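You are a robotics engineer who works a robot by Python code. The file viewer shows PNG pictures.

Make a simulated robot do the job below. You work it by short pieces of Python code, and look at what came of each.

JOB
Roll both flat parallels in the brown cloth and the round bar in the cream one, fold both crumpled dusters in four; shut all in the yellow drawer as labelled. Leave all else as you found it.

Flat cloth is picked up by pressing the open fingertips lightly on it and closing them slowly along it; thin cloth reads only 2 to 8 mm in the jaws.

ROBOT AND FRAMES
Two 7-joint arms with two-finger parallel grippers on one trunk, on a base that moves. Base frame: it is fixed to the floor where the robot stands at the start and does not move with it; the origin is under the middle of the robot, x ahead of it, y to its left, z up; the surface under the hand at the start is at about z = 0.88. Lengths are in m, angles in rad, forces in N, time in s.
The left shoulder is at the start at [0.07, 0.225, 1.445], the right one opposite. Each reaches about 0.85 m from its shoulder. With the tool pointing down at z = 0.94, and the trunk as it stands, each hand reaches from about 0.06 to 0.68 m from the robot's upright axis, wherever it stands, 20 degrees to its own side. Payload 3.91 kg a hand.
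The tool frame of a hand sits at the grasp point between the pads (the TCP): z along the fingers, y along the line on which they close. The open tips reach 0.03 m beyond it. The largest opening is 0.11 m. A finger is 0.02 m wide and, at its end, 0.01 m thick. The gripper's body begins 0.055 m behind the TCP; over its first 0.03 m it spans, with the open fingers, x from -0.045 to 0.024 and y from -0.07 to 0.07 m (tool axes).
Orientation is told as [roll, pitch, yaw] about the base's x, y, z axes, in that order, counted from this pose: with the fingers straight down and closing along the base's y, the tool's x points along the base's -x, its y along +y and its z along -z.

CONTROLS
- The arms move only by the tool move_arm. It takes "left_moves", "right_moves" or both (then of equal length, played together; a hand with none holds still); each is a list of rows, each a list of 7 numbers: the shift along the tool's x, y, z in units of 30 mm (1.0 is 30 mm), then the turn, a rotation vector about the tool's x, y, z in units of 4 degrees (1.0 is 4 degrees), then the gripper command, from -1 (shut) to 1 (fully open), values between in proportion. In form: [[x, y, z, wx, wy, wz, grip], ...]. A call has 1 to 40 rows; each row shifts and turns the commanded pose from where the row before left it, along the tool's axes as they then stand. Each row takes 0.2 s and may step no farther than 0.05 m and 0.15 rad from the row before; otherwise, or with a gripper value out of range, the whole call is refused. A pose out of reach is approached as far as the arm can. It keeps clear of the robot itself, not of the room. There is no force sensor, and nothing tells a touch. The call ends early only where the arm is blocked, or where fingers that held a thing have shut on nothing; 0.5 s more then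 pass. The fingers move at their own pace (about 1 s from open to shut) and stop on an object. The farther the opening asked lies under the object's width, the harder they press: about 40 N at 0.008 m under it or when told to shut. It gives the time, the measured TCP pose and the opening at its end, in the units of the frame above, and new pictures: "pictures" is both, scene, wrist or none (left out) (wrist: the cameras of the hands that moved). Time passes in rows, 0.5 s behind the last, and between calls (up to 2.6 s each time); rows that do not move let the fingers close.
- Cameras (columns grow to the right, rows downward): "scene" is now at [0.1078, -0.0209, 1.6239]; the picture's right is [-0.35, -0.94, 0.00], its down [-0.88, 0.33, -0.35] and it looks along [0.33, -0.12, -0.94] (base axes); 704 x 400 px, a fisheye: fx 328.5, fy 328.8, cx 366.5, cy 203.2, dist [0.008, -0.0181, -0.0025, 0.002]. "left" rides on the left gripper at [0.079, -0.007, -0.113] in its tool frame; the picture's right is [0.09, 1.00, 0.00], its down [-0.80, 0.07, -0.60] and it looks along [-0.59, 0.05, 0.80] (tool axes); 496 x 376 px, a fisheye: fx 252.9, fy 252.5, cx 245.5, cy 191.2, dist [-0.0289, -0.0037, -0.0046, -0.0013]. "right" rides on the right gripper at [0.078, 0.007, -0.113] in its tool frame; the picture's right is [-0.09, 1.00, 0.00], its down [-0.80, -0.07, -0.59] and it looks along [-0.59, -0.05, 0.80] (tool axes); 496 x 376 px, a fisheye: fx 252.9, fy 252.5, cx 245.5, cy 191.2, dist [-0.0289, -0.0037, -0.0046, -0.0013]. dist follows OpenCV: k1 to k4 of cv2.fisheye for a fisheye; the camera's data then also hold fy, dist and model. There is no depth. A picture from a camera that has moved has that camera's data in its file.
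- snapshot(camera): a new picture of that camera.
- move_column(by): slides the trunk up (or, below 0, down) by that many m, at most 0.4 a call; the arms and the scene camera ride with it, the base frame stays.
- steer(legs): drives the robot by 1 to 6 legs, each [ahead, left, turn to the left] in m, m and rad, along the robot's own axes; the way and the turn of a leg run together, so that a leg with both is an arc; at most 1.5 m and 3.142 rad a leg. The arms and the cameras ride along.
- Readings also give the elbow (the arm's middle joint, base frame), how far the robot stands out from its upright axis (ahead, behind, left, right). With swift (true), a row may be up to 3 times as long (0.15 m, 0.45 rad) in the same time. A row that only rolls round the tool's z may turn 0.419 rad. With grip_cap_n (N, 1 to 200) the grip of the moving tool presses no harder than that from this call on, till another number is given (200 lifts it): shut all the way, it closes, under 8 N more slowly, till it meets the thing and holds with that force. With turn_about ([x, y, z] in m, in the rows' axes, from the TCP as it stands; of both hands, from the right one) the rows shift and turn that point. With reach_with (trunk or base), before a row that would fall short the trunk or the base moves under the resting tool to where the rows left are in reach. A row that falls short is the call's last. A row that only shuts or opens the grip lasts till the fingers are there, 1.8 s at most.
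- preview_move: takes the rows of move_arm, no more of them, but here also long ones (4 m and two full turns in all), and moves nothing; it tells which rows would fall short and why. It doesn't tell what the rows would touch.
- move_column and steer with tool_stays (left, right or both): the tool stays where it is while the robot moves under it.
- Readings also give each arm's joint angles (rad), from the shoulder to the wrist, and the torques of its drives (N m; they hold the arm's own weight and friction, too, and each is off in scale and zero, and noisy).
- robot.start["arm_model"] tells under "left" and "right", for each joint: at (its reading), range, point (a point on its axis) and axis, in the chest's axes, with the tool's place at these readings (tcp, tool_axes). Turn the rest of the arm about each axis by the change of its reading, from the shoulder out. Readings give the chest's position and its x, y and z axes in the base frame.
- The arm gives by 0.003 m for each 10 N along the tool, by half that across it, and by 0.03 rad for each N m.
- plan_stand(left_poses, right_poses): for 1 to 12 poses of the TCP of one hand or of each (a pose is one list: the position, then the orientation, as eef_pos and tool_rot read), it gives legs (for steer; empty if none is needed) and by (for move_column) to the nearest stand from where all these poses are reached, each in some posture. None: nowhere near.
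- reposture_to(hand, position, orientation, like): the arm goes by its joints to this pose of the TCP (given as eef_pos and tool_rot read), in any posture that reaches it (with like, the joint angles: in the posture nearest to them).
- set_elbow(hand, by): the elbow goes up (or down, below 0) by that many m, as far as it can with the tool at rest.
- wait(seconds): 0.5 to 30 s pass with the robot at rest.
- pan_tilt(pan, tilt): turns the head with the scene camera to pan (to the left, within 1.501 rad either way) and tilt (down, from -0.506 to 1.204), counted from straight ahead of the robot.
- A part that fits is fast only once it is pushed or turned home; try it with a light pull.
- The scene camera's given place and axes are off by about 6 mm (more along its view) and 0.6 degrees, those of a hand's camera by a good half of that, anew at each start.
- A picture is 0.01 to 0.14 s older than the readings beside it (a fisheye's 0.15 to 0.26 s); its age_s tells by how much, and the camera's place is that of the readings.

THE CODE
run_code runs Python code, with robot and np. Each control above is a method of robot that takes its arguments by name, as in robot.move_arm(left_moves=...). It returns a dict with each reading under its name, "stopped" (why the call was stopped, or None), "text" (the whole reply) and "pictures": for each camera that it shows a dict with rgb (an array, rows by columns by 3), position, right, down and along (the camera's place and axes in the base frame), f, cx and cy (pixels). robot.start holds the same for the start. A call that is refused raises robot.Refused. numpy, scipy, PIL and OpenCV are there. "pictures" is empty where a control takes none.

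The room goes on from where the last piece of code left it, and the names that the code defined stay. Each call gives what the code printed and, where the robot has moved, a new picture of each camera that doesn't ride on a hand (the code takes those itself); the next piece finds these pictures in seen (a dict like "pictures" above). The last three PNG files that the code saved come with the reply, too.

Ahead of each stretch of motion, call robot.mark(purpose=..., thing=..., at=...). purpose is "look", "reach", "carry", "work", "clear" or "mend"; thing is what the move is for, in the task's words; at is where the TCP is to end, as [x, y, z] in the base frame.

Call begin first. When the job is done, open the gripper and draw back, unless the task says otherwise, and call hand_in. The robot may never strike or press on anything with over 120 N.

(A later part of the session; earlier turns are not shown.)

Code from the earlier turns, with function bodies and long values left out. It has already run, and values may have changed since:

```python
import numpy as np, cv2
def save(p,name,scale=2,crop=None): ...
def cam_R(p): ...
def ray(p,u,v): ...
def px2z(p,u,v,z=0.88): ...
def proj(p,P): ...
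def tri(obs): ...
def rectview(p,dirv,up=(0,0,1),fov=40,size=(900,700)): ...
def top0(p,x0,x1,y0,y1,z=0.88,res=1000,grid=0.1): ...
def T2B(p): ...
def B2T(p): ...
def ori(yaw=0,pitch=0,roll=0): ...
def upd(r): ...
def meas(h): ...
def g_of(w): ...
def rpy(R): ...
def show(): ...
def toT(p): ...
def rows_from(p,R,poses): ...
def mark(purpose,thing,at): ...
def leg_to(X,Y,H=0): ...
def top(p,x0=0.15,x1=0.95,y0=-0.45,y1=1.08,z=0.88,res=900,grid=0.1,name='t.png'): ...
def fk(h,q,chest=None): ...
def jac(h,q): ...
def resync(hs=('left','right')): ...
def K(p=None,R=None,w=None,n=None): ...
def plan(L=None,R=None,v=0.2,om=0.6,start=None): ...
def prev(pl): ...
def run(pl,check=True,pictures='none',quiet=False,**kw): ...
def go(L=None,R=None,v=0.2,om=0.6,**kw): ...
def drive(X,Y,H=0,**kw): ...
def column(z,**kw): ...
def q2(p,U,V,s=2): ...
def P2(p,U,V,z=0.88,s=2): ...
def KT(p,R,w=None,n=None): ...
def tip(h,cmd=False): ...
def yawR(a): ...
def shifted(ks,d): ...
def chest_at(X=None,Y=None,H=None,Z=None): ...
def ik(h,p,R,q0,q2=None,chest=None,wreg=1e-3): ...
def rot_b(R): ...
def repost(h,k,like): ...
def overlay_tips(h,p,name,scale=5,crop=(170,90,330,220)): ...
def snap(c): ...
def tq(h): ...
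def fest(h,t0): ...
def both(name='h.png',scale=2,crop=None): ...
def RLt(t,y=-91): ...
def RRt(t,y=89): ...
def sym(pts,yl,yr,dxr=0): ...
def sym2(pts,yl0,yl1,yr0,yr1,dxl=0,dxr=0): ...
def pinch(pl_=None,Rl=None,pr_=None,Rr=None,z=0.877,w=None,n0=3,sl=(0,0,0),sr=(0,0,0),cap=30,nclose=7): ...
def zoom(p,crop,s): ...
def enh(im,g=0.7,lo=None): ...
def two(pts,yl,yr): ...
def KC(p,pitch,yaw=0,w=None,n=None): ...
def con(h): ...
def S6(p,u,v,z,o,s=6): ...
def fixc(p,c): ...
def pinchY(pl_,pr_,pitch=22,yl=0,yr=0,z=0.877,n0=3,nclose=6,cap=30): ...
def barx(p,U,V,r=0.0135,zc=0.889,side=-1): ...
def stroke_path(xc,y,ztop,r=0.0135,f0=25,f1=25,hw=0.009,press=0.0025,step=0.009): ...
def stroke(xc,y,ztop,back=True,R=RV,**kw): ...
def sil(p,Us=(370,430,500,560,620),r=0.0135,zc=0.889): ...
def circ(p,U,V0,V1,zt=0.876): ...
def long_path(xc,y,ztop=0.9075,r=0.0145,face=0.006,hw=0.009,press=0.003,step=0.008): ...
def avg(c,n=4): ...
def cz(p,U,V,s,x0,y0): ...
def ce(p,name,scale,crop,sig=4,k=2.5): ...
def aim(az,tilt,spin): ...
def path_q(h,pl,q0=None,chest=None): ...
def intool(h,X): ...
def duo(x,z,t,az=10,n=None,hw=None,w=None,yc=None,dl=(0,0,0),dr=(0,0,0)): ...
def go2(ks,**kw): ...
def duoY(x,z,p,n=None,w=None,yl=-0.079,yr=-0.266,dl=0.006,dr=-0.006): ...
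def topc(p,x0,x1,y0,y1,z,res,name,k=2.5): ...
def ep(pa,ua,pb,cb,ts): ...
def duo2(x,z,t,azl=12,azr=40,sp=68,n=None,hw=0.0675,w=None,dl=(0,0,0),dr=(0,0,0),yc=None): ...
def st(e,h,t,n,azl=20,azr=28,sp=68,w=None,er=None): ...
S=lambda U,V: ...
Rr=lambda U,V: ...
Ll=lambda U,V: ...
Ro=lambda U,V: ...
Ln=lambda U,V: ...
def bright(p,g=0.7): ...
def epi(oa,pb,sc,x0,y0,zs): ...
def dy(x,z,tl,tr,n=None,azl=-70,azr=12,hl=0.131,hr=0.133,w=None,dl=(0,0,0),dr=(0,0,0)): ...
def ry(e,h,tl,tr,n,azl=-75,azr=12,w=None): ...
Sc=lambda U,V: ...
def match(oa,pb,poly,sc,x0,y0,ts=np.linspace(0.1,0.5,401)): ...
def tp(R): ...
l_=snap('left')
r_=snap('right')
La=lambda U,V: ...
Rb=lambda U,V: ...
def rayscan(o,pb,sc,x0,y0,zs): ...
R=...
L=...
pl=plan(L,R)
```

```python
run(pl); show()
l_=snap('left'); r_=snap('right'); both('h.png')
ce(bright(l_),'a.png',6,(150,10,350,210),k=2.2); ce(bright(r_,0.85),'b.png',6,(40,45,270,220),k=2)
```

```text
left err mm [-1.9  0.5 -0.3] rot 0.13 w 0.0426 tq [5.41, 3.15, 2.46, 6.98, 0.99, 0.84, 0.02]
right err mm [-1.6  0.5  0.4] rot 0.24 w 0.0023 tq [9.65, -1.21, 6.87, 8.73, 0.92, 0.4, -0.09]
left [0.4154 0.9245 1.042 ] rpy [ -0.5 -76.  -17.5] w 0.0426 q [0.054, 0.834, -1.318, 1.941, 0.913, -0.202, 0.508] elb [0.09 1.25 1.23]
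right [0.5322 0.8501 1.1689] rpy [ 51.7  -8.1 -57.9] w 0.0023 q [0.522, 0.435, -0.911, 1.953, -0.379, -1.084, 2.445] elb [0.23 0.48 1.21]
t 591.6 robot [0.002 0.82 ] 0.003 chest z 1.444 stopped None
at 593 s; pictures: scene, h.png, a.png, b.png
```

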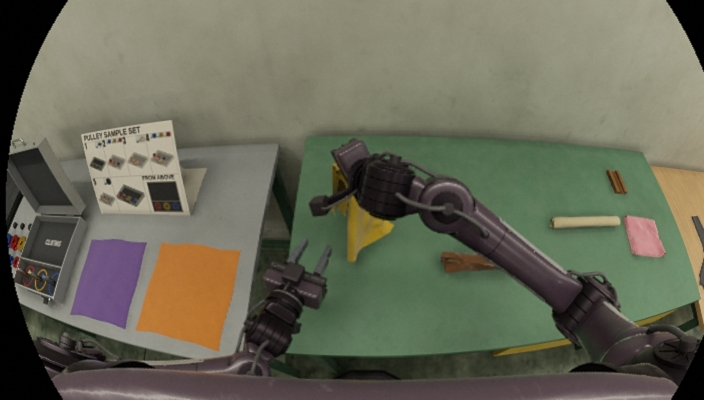

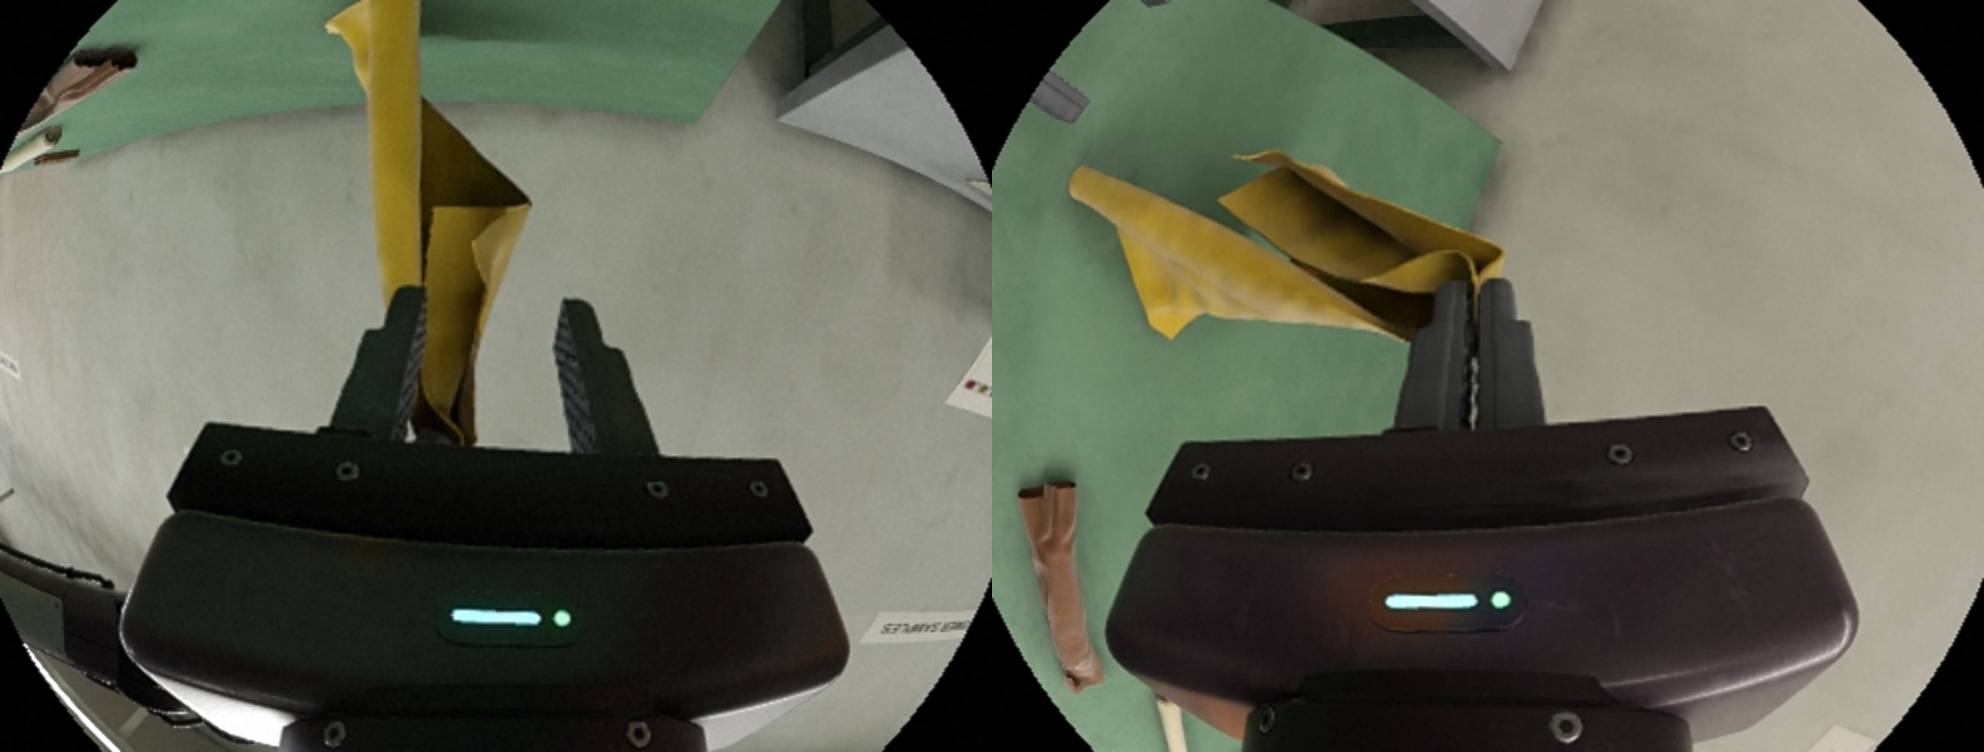

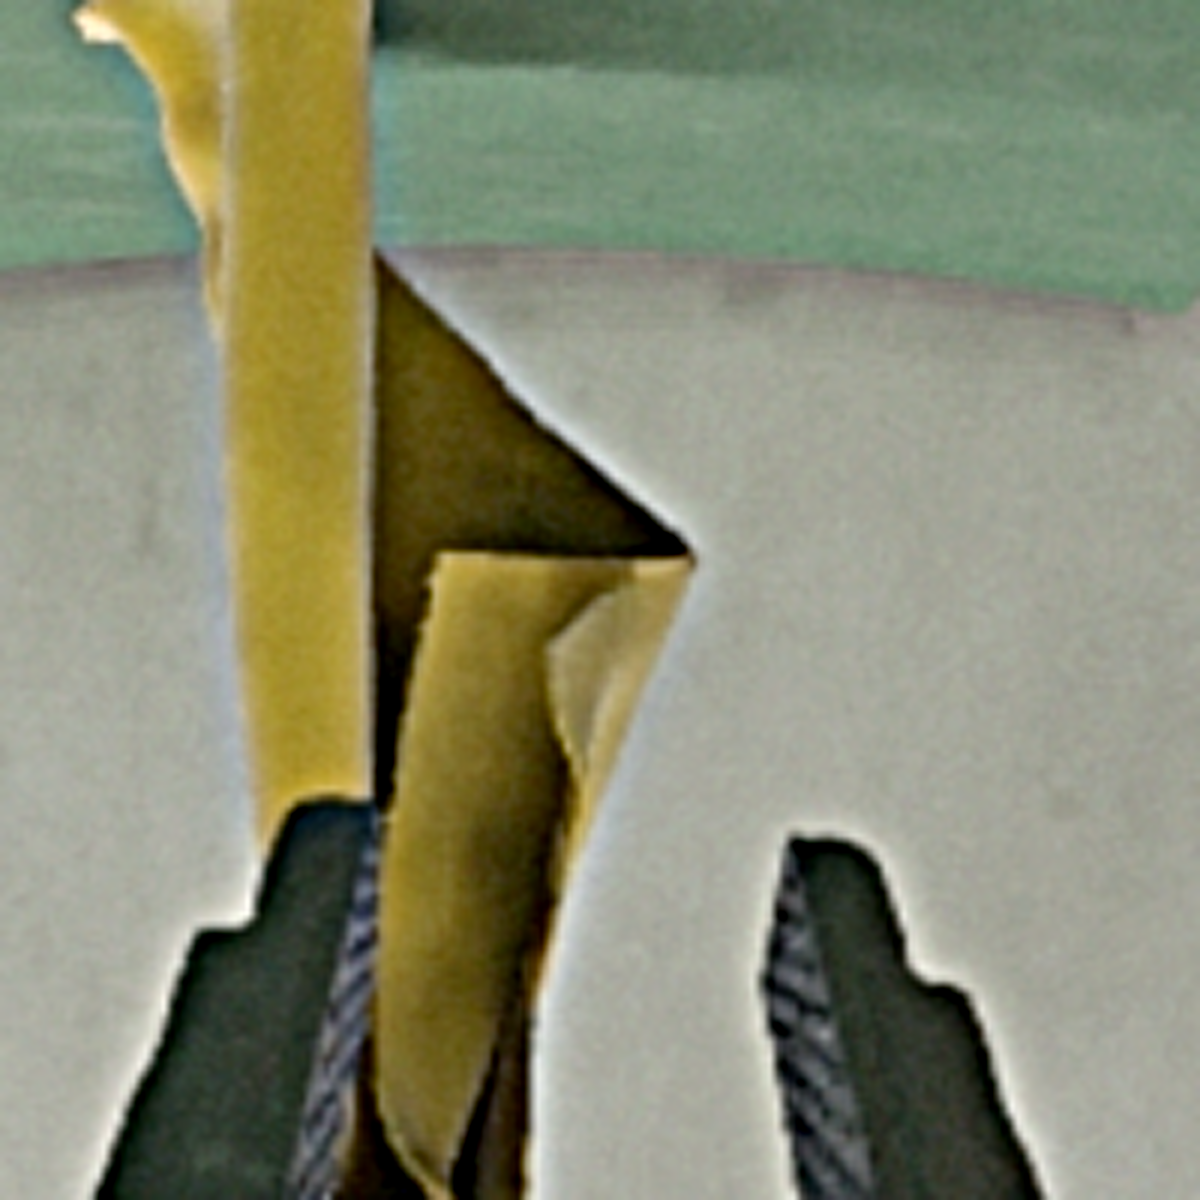

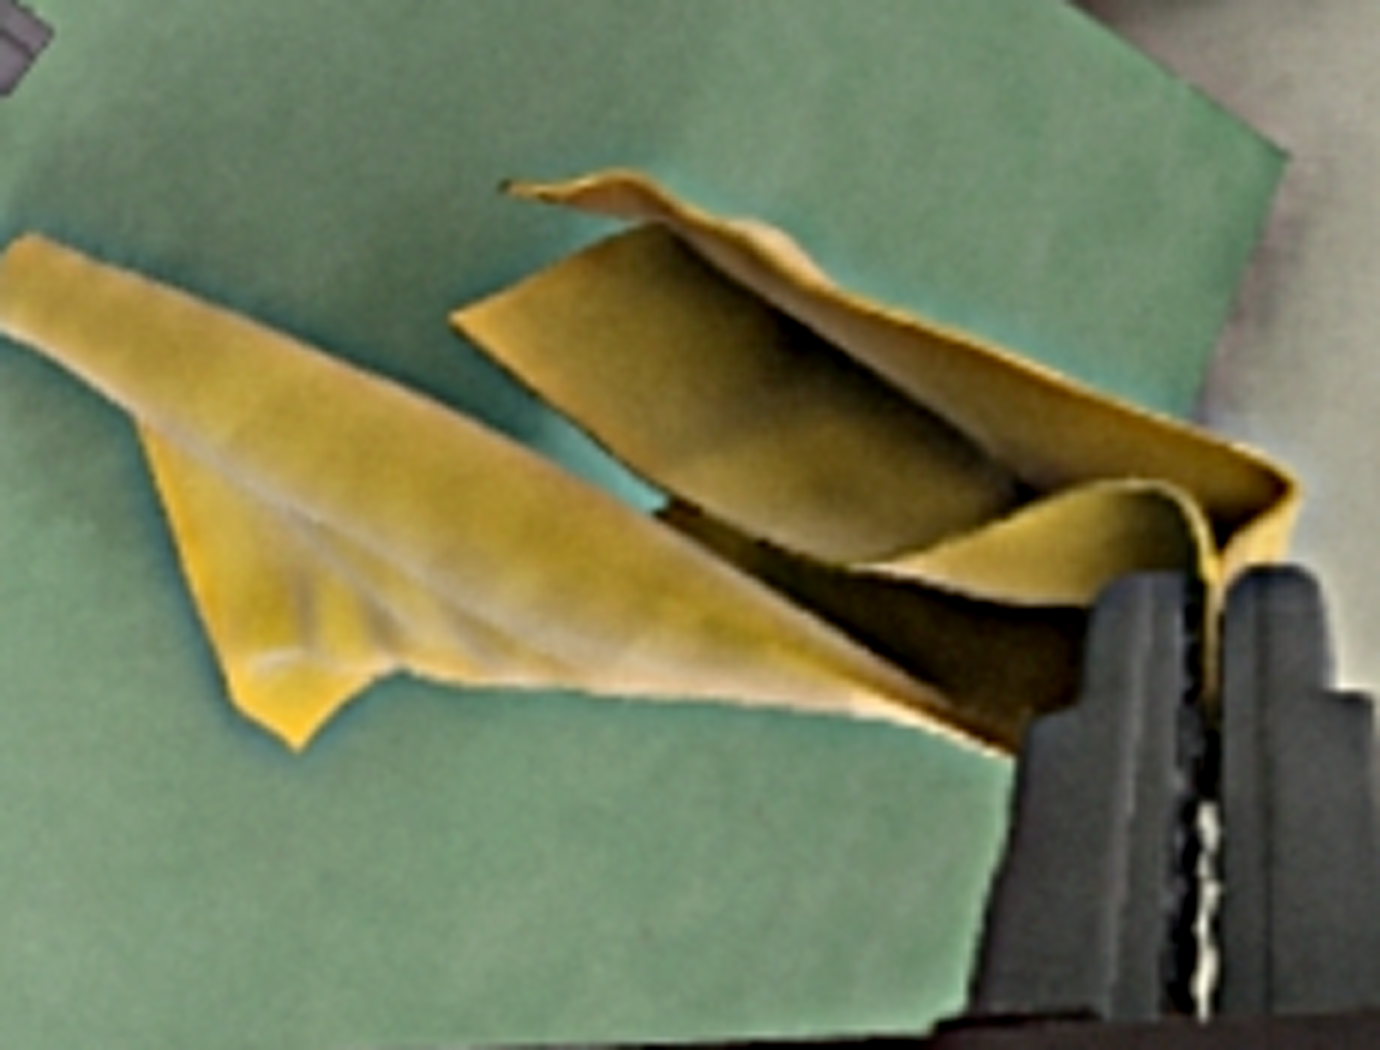

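```python
La=lambda U,V: cz(l_,U,V,6,150,10); Rb=lambda U,V: cz(r_,U,V,6,40,45)
for nm,o in dict(outer=[La(548,650),Rb(503,187)],inner=[La(440,553),Rb(450,318)],join=[La(625,560),Rb(665,222)]).items():
    X,e=tri(o); print(nm,np.round(X,4),e,intool('left',X))
print('inner edge up'); 
for uv in [(425,620),(400,740)]: 
    X,d=match(La(*uv),r_,[(450,318),(560,420),(660,495),(780,550),(850,570)],6,40,45); print(X,d,intool('left',X))
for uv in [(575,760),(565,880)]: 
    X,d=match(La(*uv),r_,[(503,187),(560,190),(620,175),(700,215),(830,290)],6,40,45); print(X,d,intool('left',X))
print('tube left side (max extent)')
for uv in [(372,400),(372,560),(372,700),(372,800)]:
    for poly in ([(30,235),(350,360),(660,520),(950,700)],[(0,330),(140,420),(400,580),(650,680)]):
        X,d=match(La(*uv),r_,poly,6,40,45); print('  ',uv,X,d,intool('left',X))
```

```text
outer [0.5271 0.8864 1.0165] [array([2.7, 0.7]), array([-1.8,  2.3])] [-0.0038 -0.0018  0.0907]
inner [0.5329 0.8641 1.002 ] [array([2.5, 0.5]), array([-1.6,  2. ])] [ 0.0073 -0.0212  0.1062]
join [0.5689 0.888  1.002 ] [array([3.3, 1. ]), array([-2.2,  2.9])] [0.0007 0.0127 0.1323]
inner edge up
[0.5523 0.8517 1.0152] 19.2 [-0.0109 -0.027   0.1246]
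[0.5387 0.854  1.036 ] 23.2 [-0.0278 -0.029   0.1063]
[0.5269 0.8899 1.0337] 0.1 [-0.0202  0.0015  0.0852]
[0.5221 0.8913 1.0529] 2.3 [-0.0377  0.0013  0.0757]
tube left side (max extent)
   (372, 400) [0.5085 0.8577 0.9771] 1.4 [ 0.0366 -0.0347  0.0916]
   (372, 400) [0.6311 0.8019 0.9681] 34.8 [ 0.0129 -0.0499  0.2237]
   (372, 560) [0.5132 0.8576 1.0028] 1.6 [ 0.0106 -0.0334  0.0898]
   (372, 560) [0.6018 0.8182 1.0067] 62.2 [-0.0166 -0.0436  0.1824]
   (372, 700) [0.522  0.8554 1.0269] 1.5 [-0.015  -0.0328  0.0927]
   (372, 700) [0.5801 0.8299 1.0353] 87.7 [-0.0385 -0.0392  0.1519]
   (372, 800) [0.5289 0.8535 1.0454] 1.2 [-0.0347 -0.0326  0.0952]
   (372, 800) [0.5657 0.8375 1.0535] 107.3 [-0.0522 -0.0364  0.132 ]
at 593 s; pictures: none, as the robot has not moved
```

```python
for az,t,x,y in [(26,52,0.54,0.95),(32,56,0.54,0.95),(40,58,0.54,0.95),(30,60,0.54,0.93)]:
    print(az,t,x,y,tp([KT((0.55,0.90,1.125),aim((26+az)/2,(52+t)/2,-80),n=4),KT((x,y,1.105),aim(az,t,-80),n=5)]))
print(P2(r_,1172-992,337,0.878),[P2(r_,1078-992,178,z) for z in (0.885,0.9,0.92)])
```

```text
26 52 0.54 0.95 (9, 'every row is in reach')
32 56 0.54 0.95 (9, 'every row is in reach')
40 58 0.54 0.95 (9, 'every row is in reach')
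30 60 0.54 0.93 (9, 'every row is in reach')
[0.5848 0.7435 0.878 ] [array([0.4771, 0.8539, 0.885 ]), array([0.4744, 0.8551, 0.9   ]), array([0.4708, 0.8566, 0.92  ])]
at 593 s; pictures: scene
```

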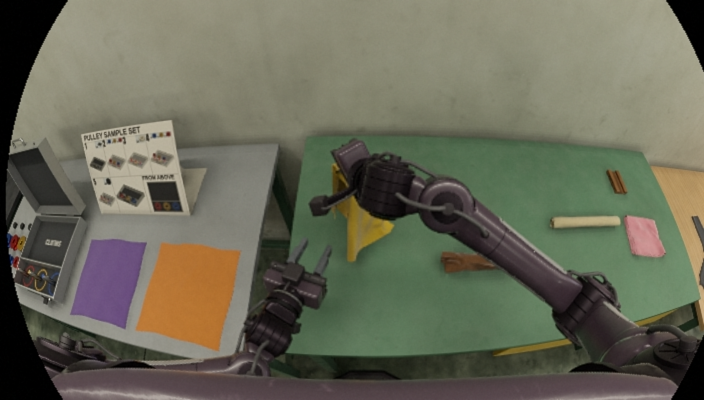

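```python
R=[KT((0.55,0.90,1.13),aim(26,52,-80),n=4),KT((0.54,0.95,1.112),aim(26,52,-80),n=5)]
L=[KT((0.44,0.985,1.015),aim(-26,73,0),n=4),KT((0.445,1.03,1.0),aim(-33,70,0),n=5)]
go(L,R); show()
l_=snap('left'); r_=snap('right'); both('h.png')
ce(bright(l_),'a.png',6,(130,10,350,210),k=2.2); ce(bright(r_,0.85),'b.png',6,(40,45,270,220),k=2)
```

```text
left err mm [-1.4  0.1 -0.3] rot 0.2 w 0.0426 tq [6.16, 7.77, 3.93, 4.73, 1.57, 0.53, 0.01]
right err mm [-1.5  0.7 -0.3] rot 0.24 w 0.0023 tq [10.53, -3.58, 7.48, 8.93, 0.94, 0.44, -0.11]
left [0.4199 1.0455 1.01  ] rpy [  0.  -70.2 -32.9] w 0.0426 q [0.126, 1.227, -1.276, 1.847, 0.576, 0.113, 0.88] elb [0.1  1.32 1.33]
right [0.5172 0.9403 1.1302] rpy [ 51.7  -8.1 -57.9] w 0.0023 q [0.691, 0.269, -1.272, 1.745, -0.035, -1.105, 2.407] elb [0.27 0.53 1.22]
t 596.1 robot [0.002 0.82 ] 0.003 chest z 1.4438 stopped None
at 597 s; pictures: scene, h.png, a.png, b.png
```

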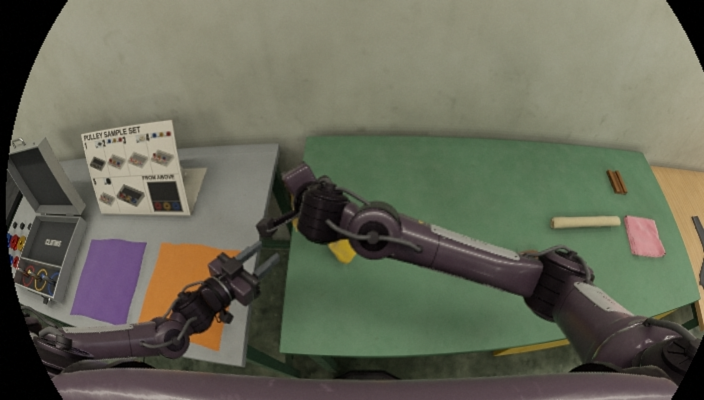

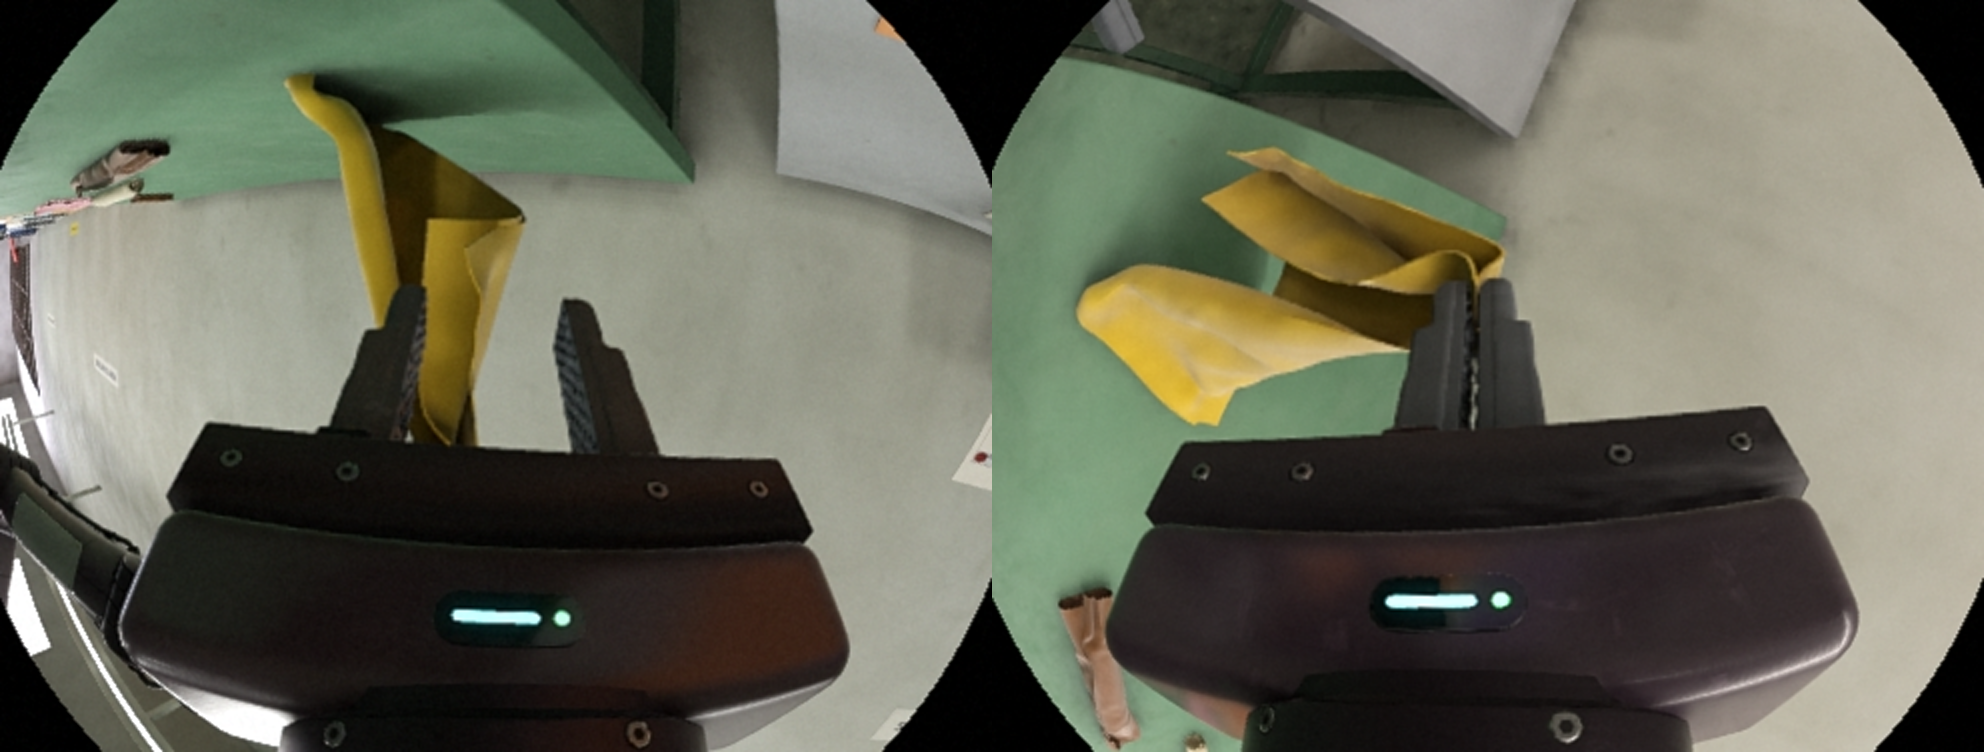

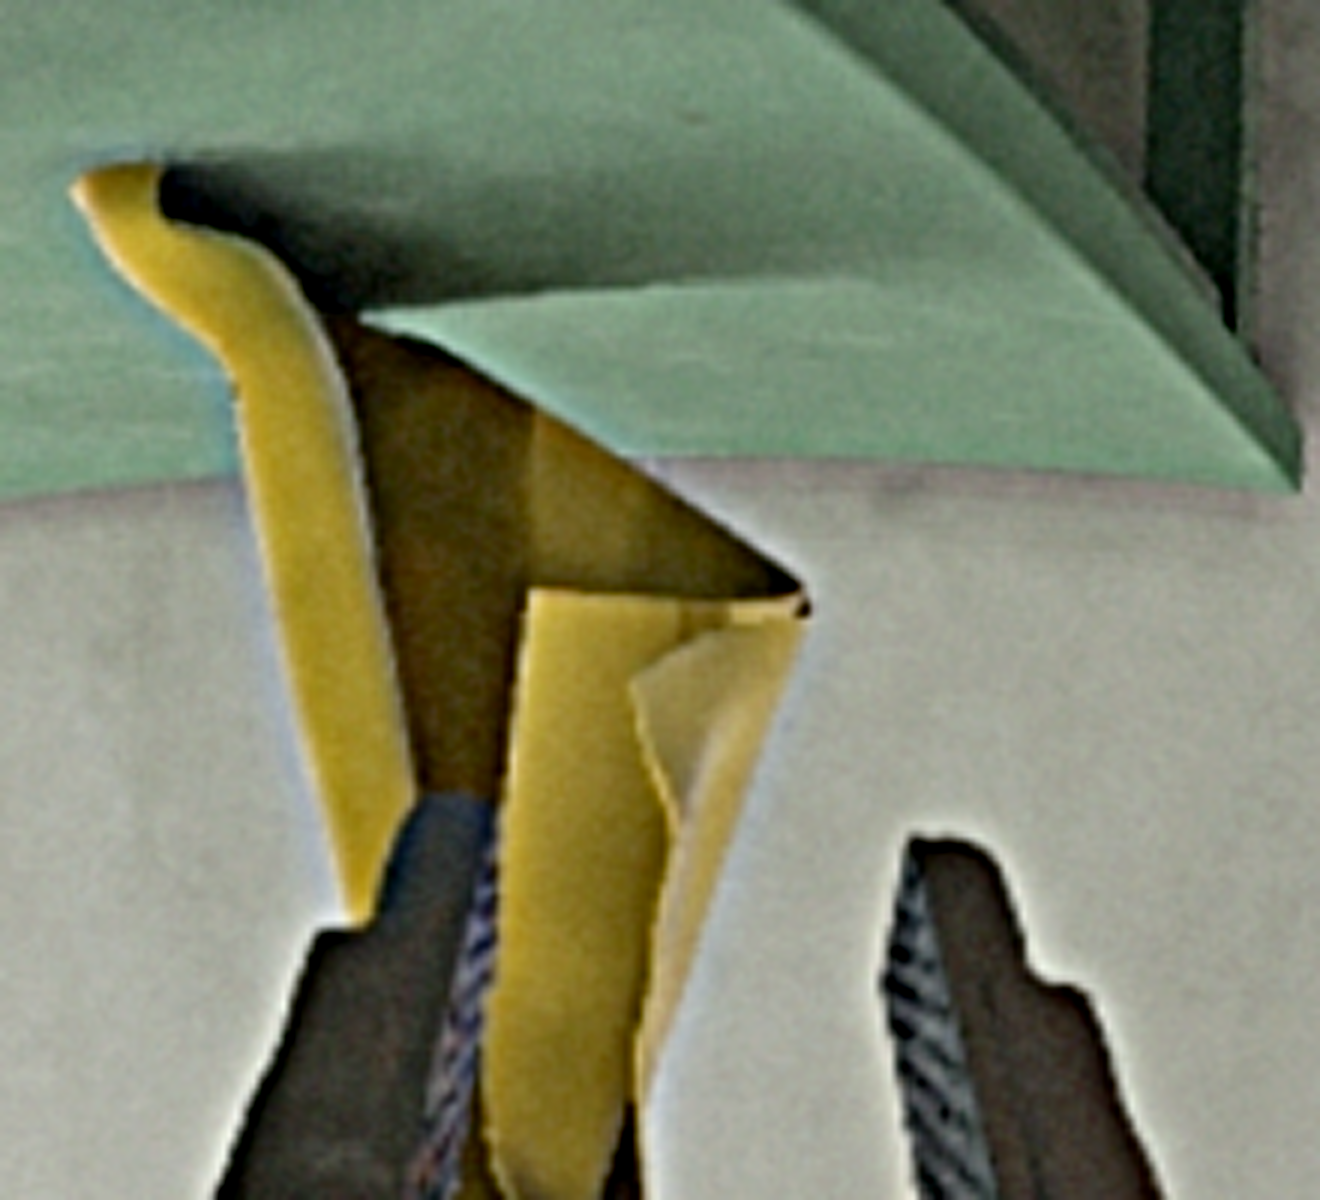

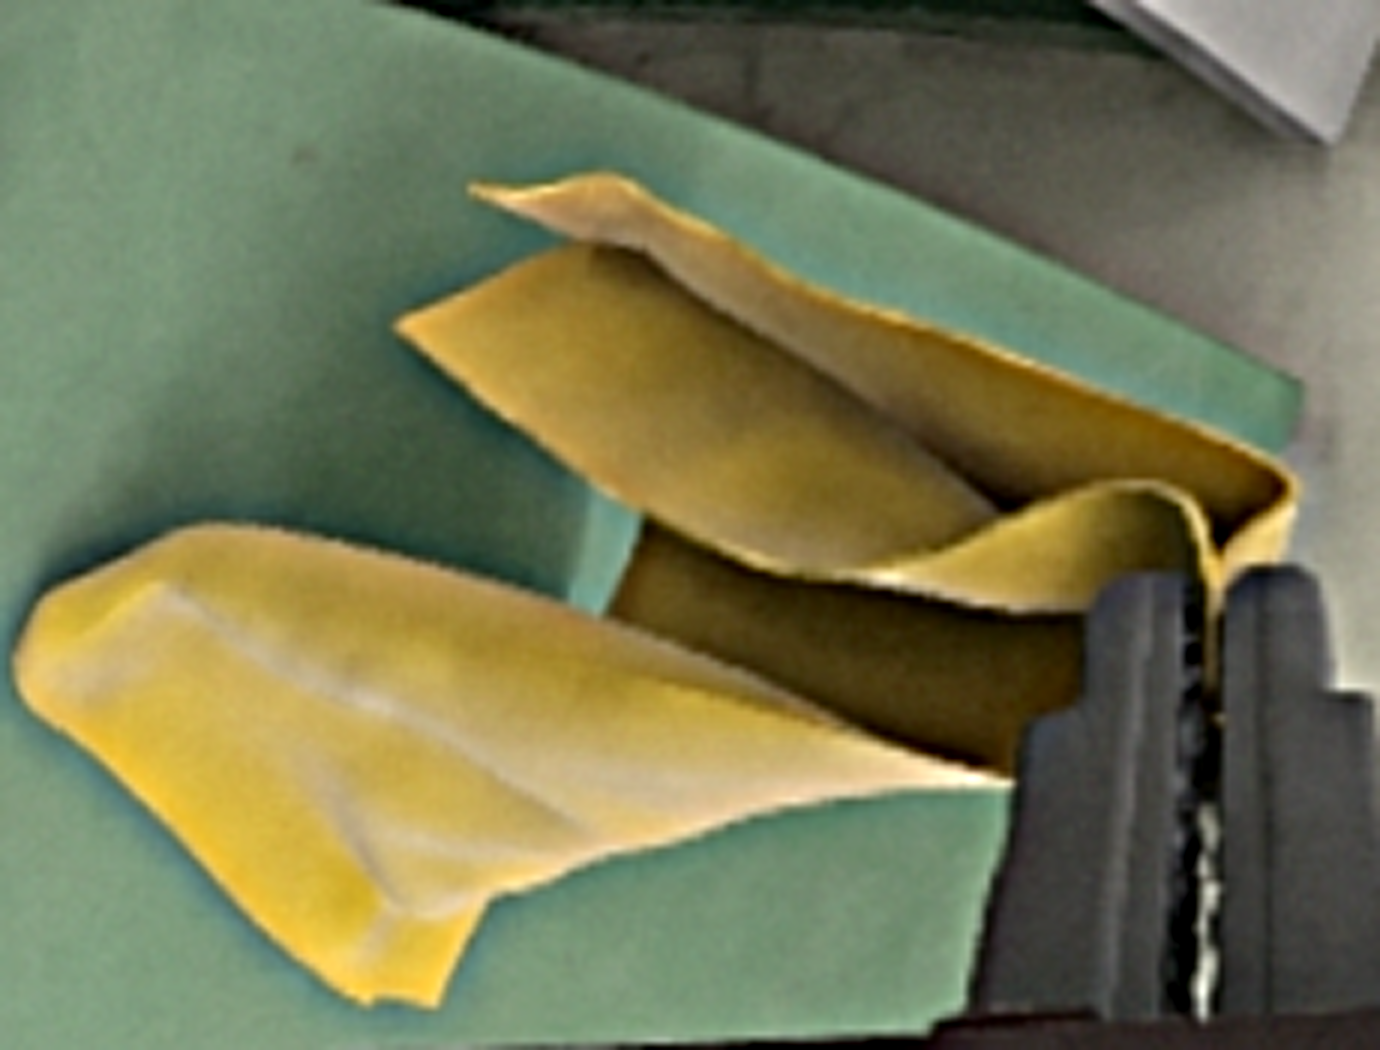

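```python
La=lambda U,V: cz(l_,U,V,6,130,10); Rb=lambda U,V: cz(r_,U,V,6,40,45)
PT={}
for nm,o in dict(outer=[La(630,683),Rb(468,188)],inner=[La(528,590),Rb(393,326)]).items():
    X,e=tri(o); PT[nm]=X; print(nm,np.round(X,4),e,intool('left',X))
for uv in [(580,592),(630,595),(680,598)]:
    X,d=match(La(*uv),r_,[(393,326),(520,262),(590,242)],6,40,45); print('inner low',X,d,intool('left',X))
for uv in [(520,680),(505,780)]: 
    X,d=match(La(*uv),r_,[(393,326),(500,425),(640,510),(760,565),(860,575)],6,40,45); print('inner up',X,d,intool('left',X))
for uv in [(650,760),(675,840)]: 
    X,d=match(La(*uv),r_,[(468,188),(540,188),(600,175),(640,188),(800,280)],6,40,45); print('outer up',X,d,intool('left',X))
for uv in [(355,420),(385,600),(405,730)]:
    X,d=match(La(*uv),r_,[(200,522),(400,560),(600,615),(850,730)],6,40,45); print('tube',X,d,intool('left',X))
print(tip('right'))
```

```text
outer [0.5069 0.9769 0.9779] [array([0.3, 0. ]), array([-0.2,  0.2])] [-0.0072 -0.0102  0.0846]
inner [0.5089 0.9531 0.9632] [array([-0.1, -0.1]), array([ 0.1, -0.1])] [ 0.0017 -0.0291  0.1034]
inner low [0.5169 0.9583 0.9629] 2.4 [ 0.0007 -0.0204  0.1071]
inner low [0.5242 0.9636 0.9627] 2.5 [-0.0003 -0.012   0.1103]
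inner low [0.5315 0.9693 0.9624] 1.4 [-0.001  -0.0032  0.1132]
inner up [0.518 0.946 0.979] 0.0 [-0.0171 -0.0301  0.1088]
inner up [0.5196 0.943  0.9973] 1.1 [-0.0353 -0.0318  0.1054]
outer up [0.5103 0.9793 0.9901] 1.9 [-0.0192 -0.0064  0.082 ]
outer up [0.5137 0.9832 1.0029] 1.5 [-0.0315 -0.0013  0.0783]
tube [0.5092 0.9089 0.9309] 1.5 [ 0.0238 -0.0661  0.1372]
tube [0.5144 0.9156 0.9653] 0.2 [-0.0088 -0.0576  0.1262]
tube [0.5178 0.9198 0.9898] 2.3 [-0.032  -0.0522  0.1184]
[0.53856953 0.95063418 1.11178334]
at 597 s; pictures: none, as the robot has not moved
```

```python
Rg=aim(4,73,0); Tg=np.array([0.541,0.970,0.980])
mark('reach','yellow duster: double corner',Tg-0.03*Rg[:,2])
go([KT(Tg-0.078*Rg[:,2]+[0,0.004,0],aim(0,73,0),0.054,n=6),KT(Tg-0.045*Rg[:,2],Rg,n=3),KT(Tg,Rg,n=5)])
l_=snap('left'); r_=snap('right'); both('h.png')
ce(bright(l_),'a.png',6,(150,30,350,220),k=2.2); ce(bright(r_,0.85),'b.png',6,(40,45,270,220),k=2)
```

```text
left err mm [-0.4 -0.3 -0.1] rot 0.31 w 0.0546 tq [7.99, 0.71, 2.94, 6.67, 1.1, 0.7, 0.04]
at 600 s; pictures: scene, h.png, a.png, b.png
```

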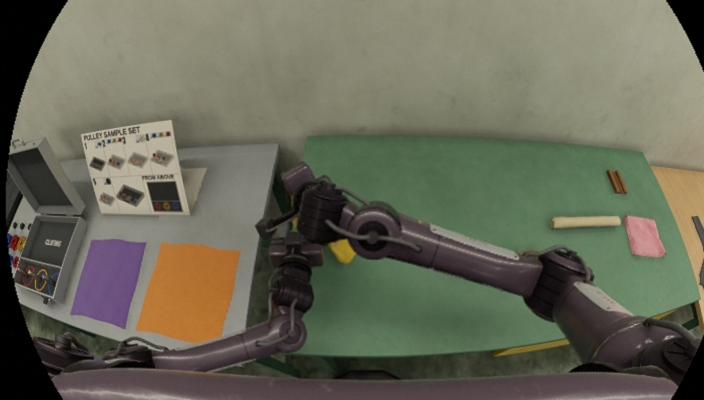

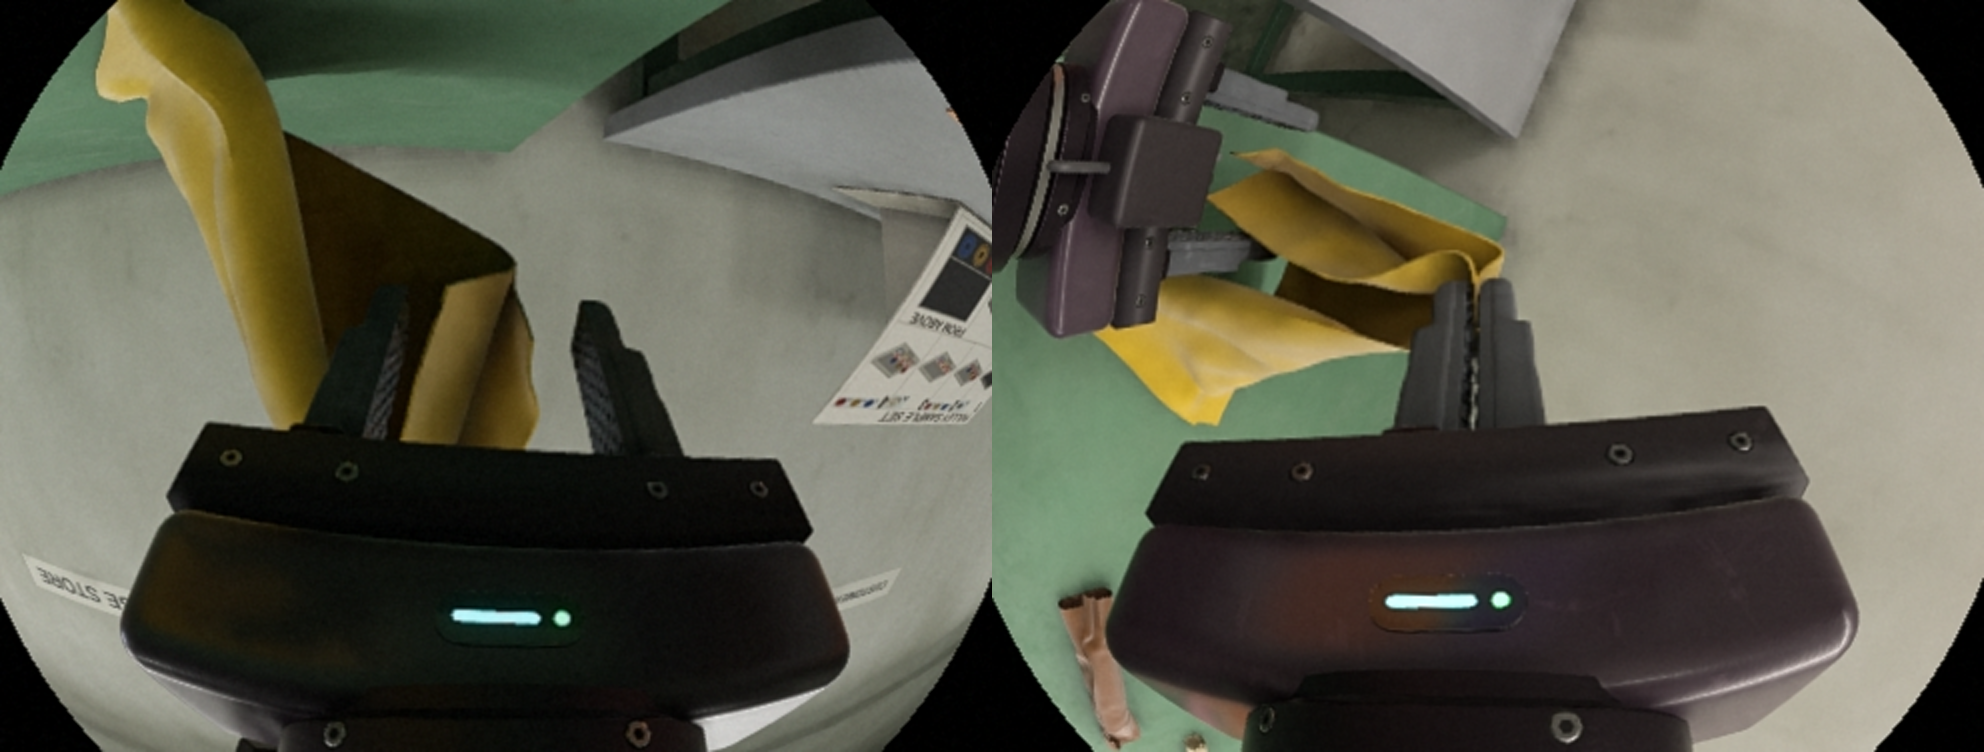

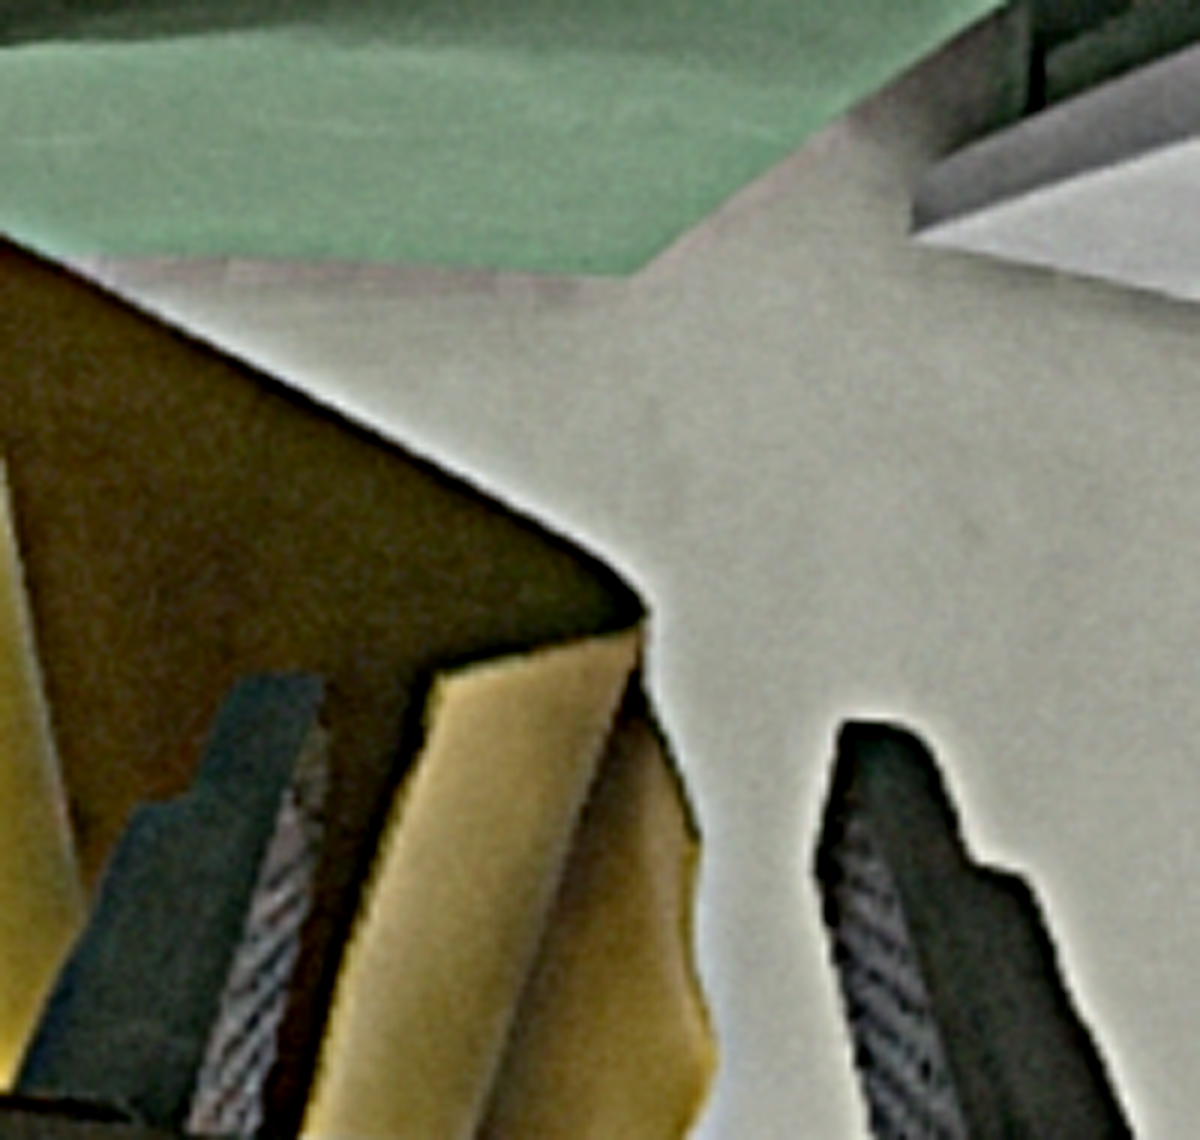

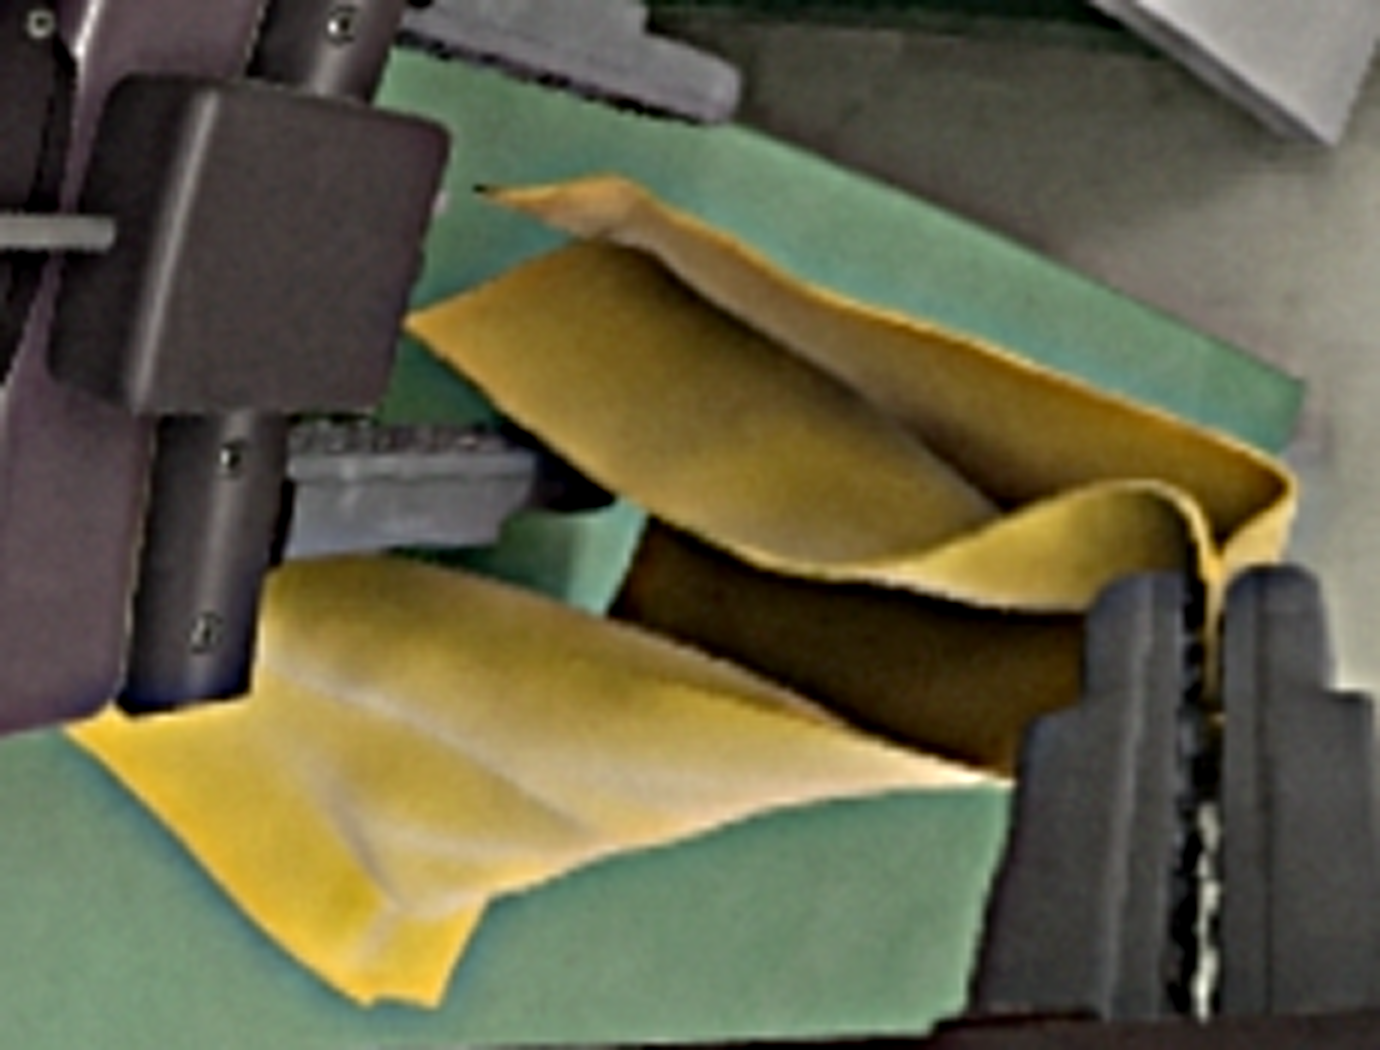

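```python
go([KT(Tg+[0.0,0.003,-0.001],aim(10,73,0),0.036,n=3),KT(Tg+[-0.003,0.007,-0.001],aim(14,73,0),0.0,n=7),K(n=1)],grip_cap_n=30)
l_=snap('left'); r_=snap('right'); both('h.png')
ce(bright(l_),'a.png',6,(150,30,350,220),k=2.2); ce(bright(r_,0.85),'b.png',6,(40,45,270,220),k=2)
```

```text
left err mm [-1.5 -0.8  0.1] rot 0.3 w 0.0026 tq [7.96, -0.55, 2.02, 6.45, 0.95, 0.87, 0.06]
at 602 s; pictures: scene, h.png, a.png, b.png
```

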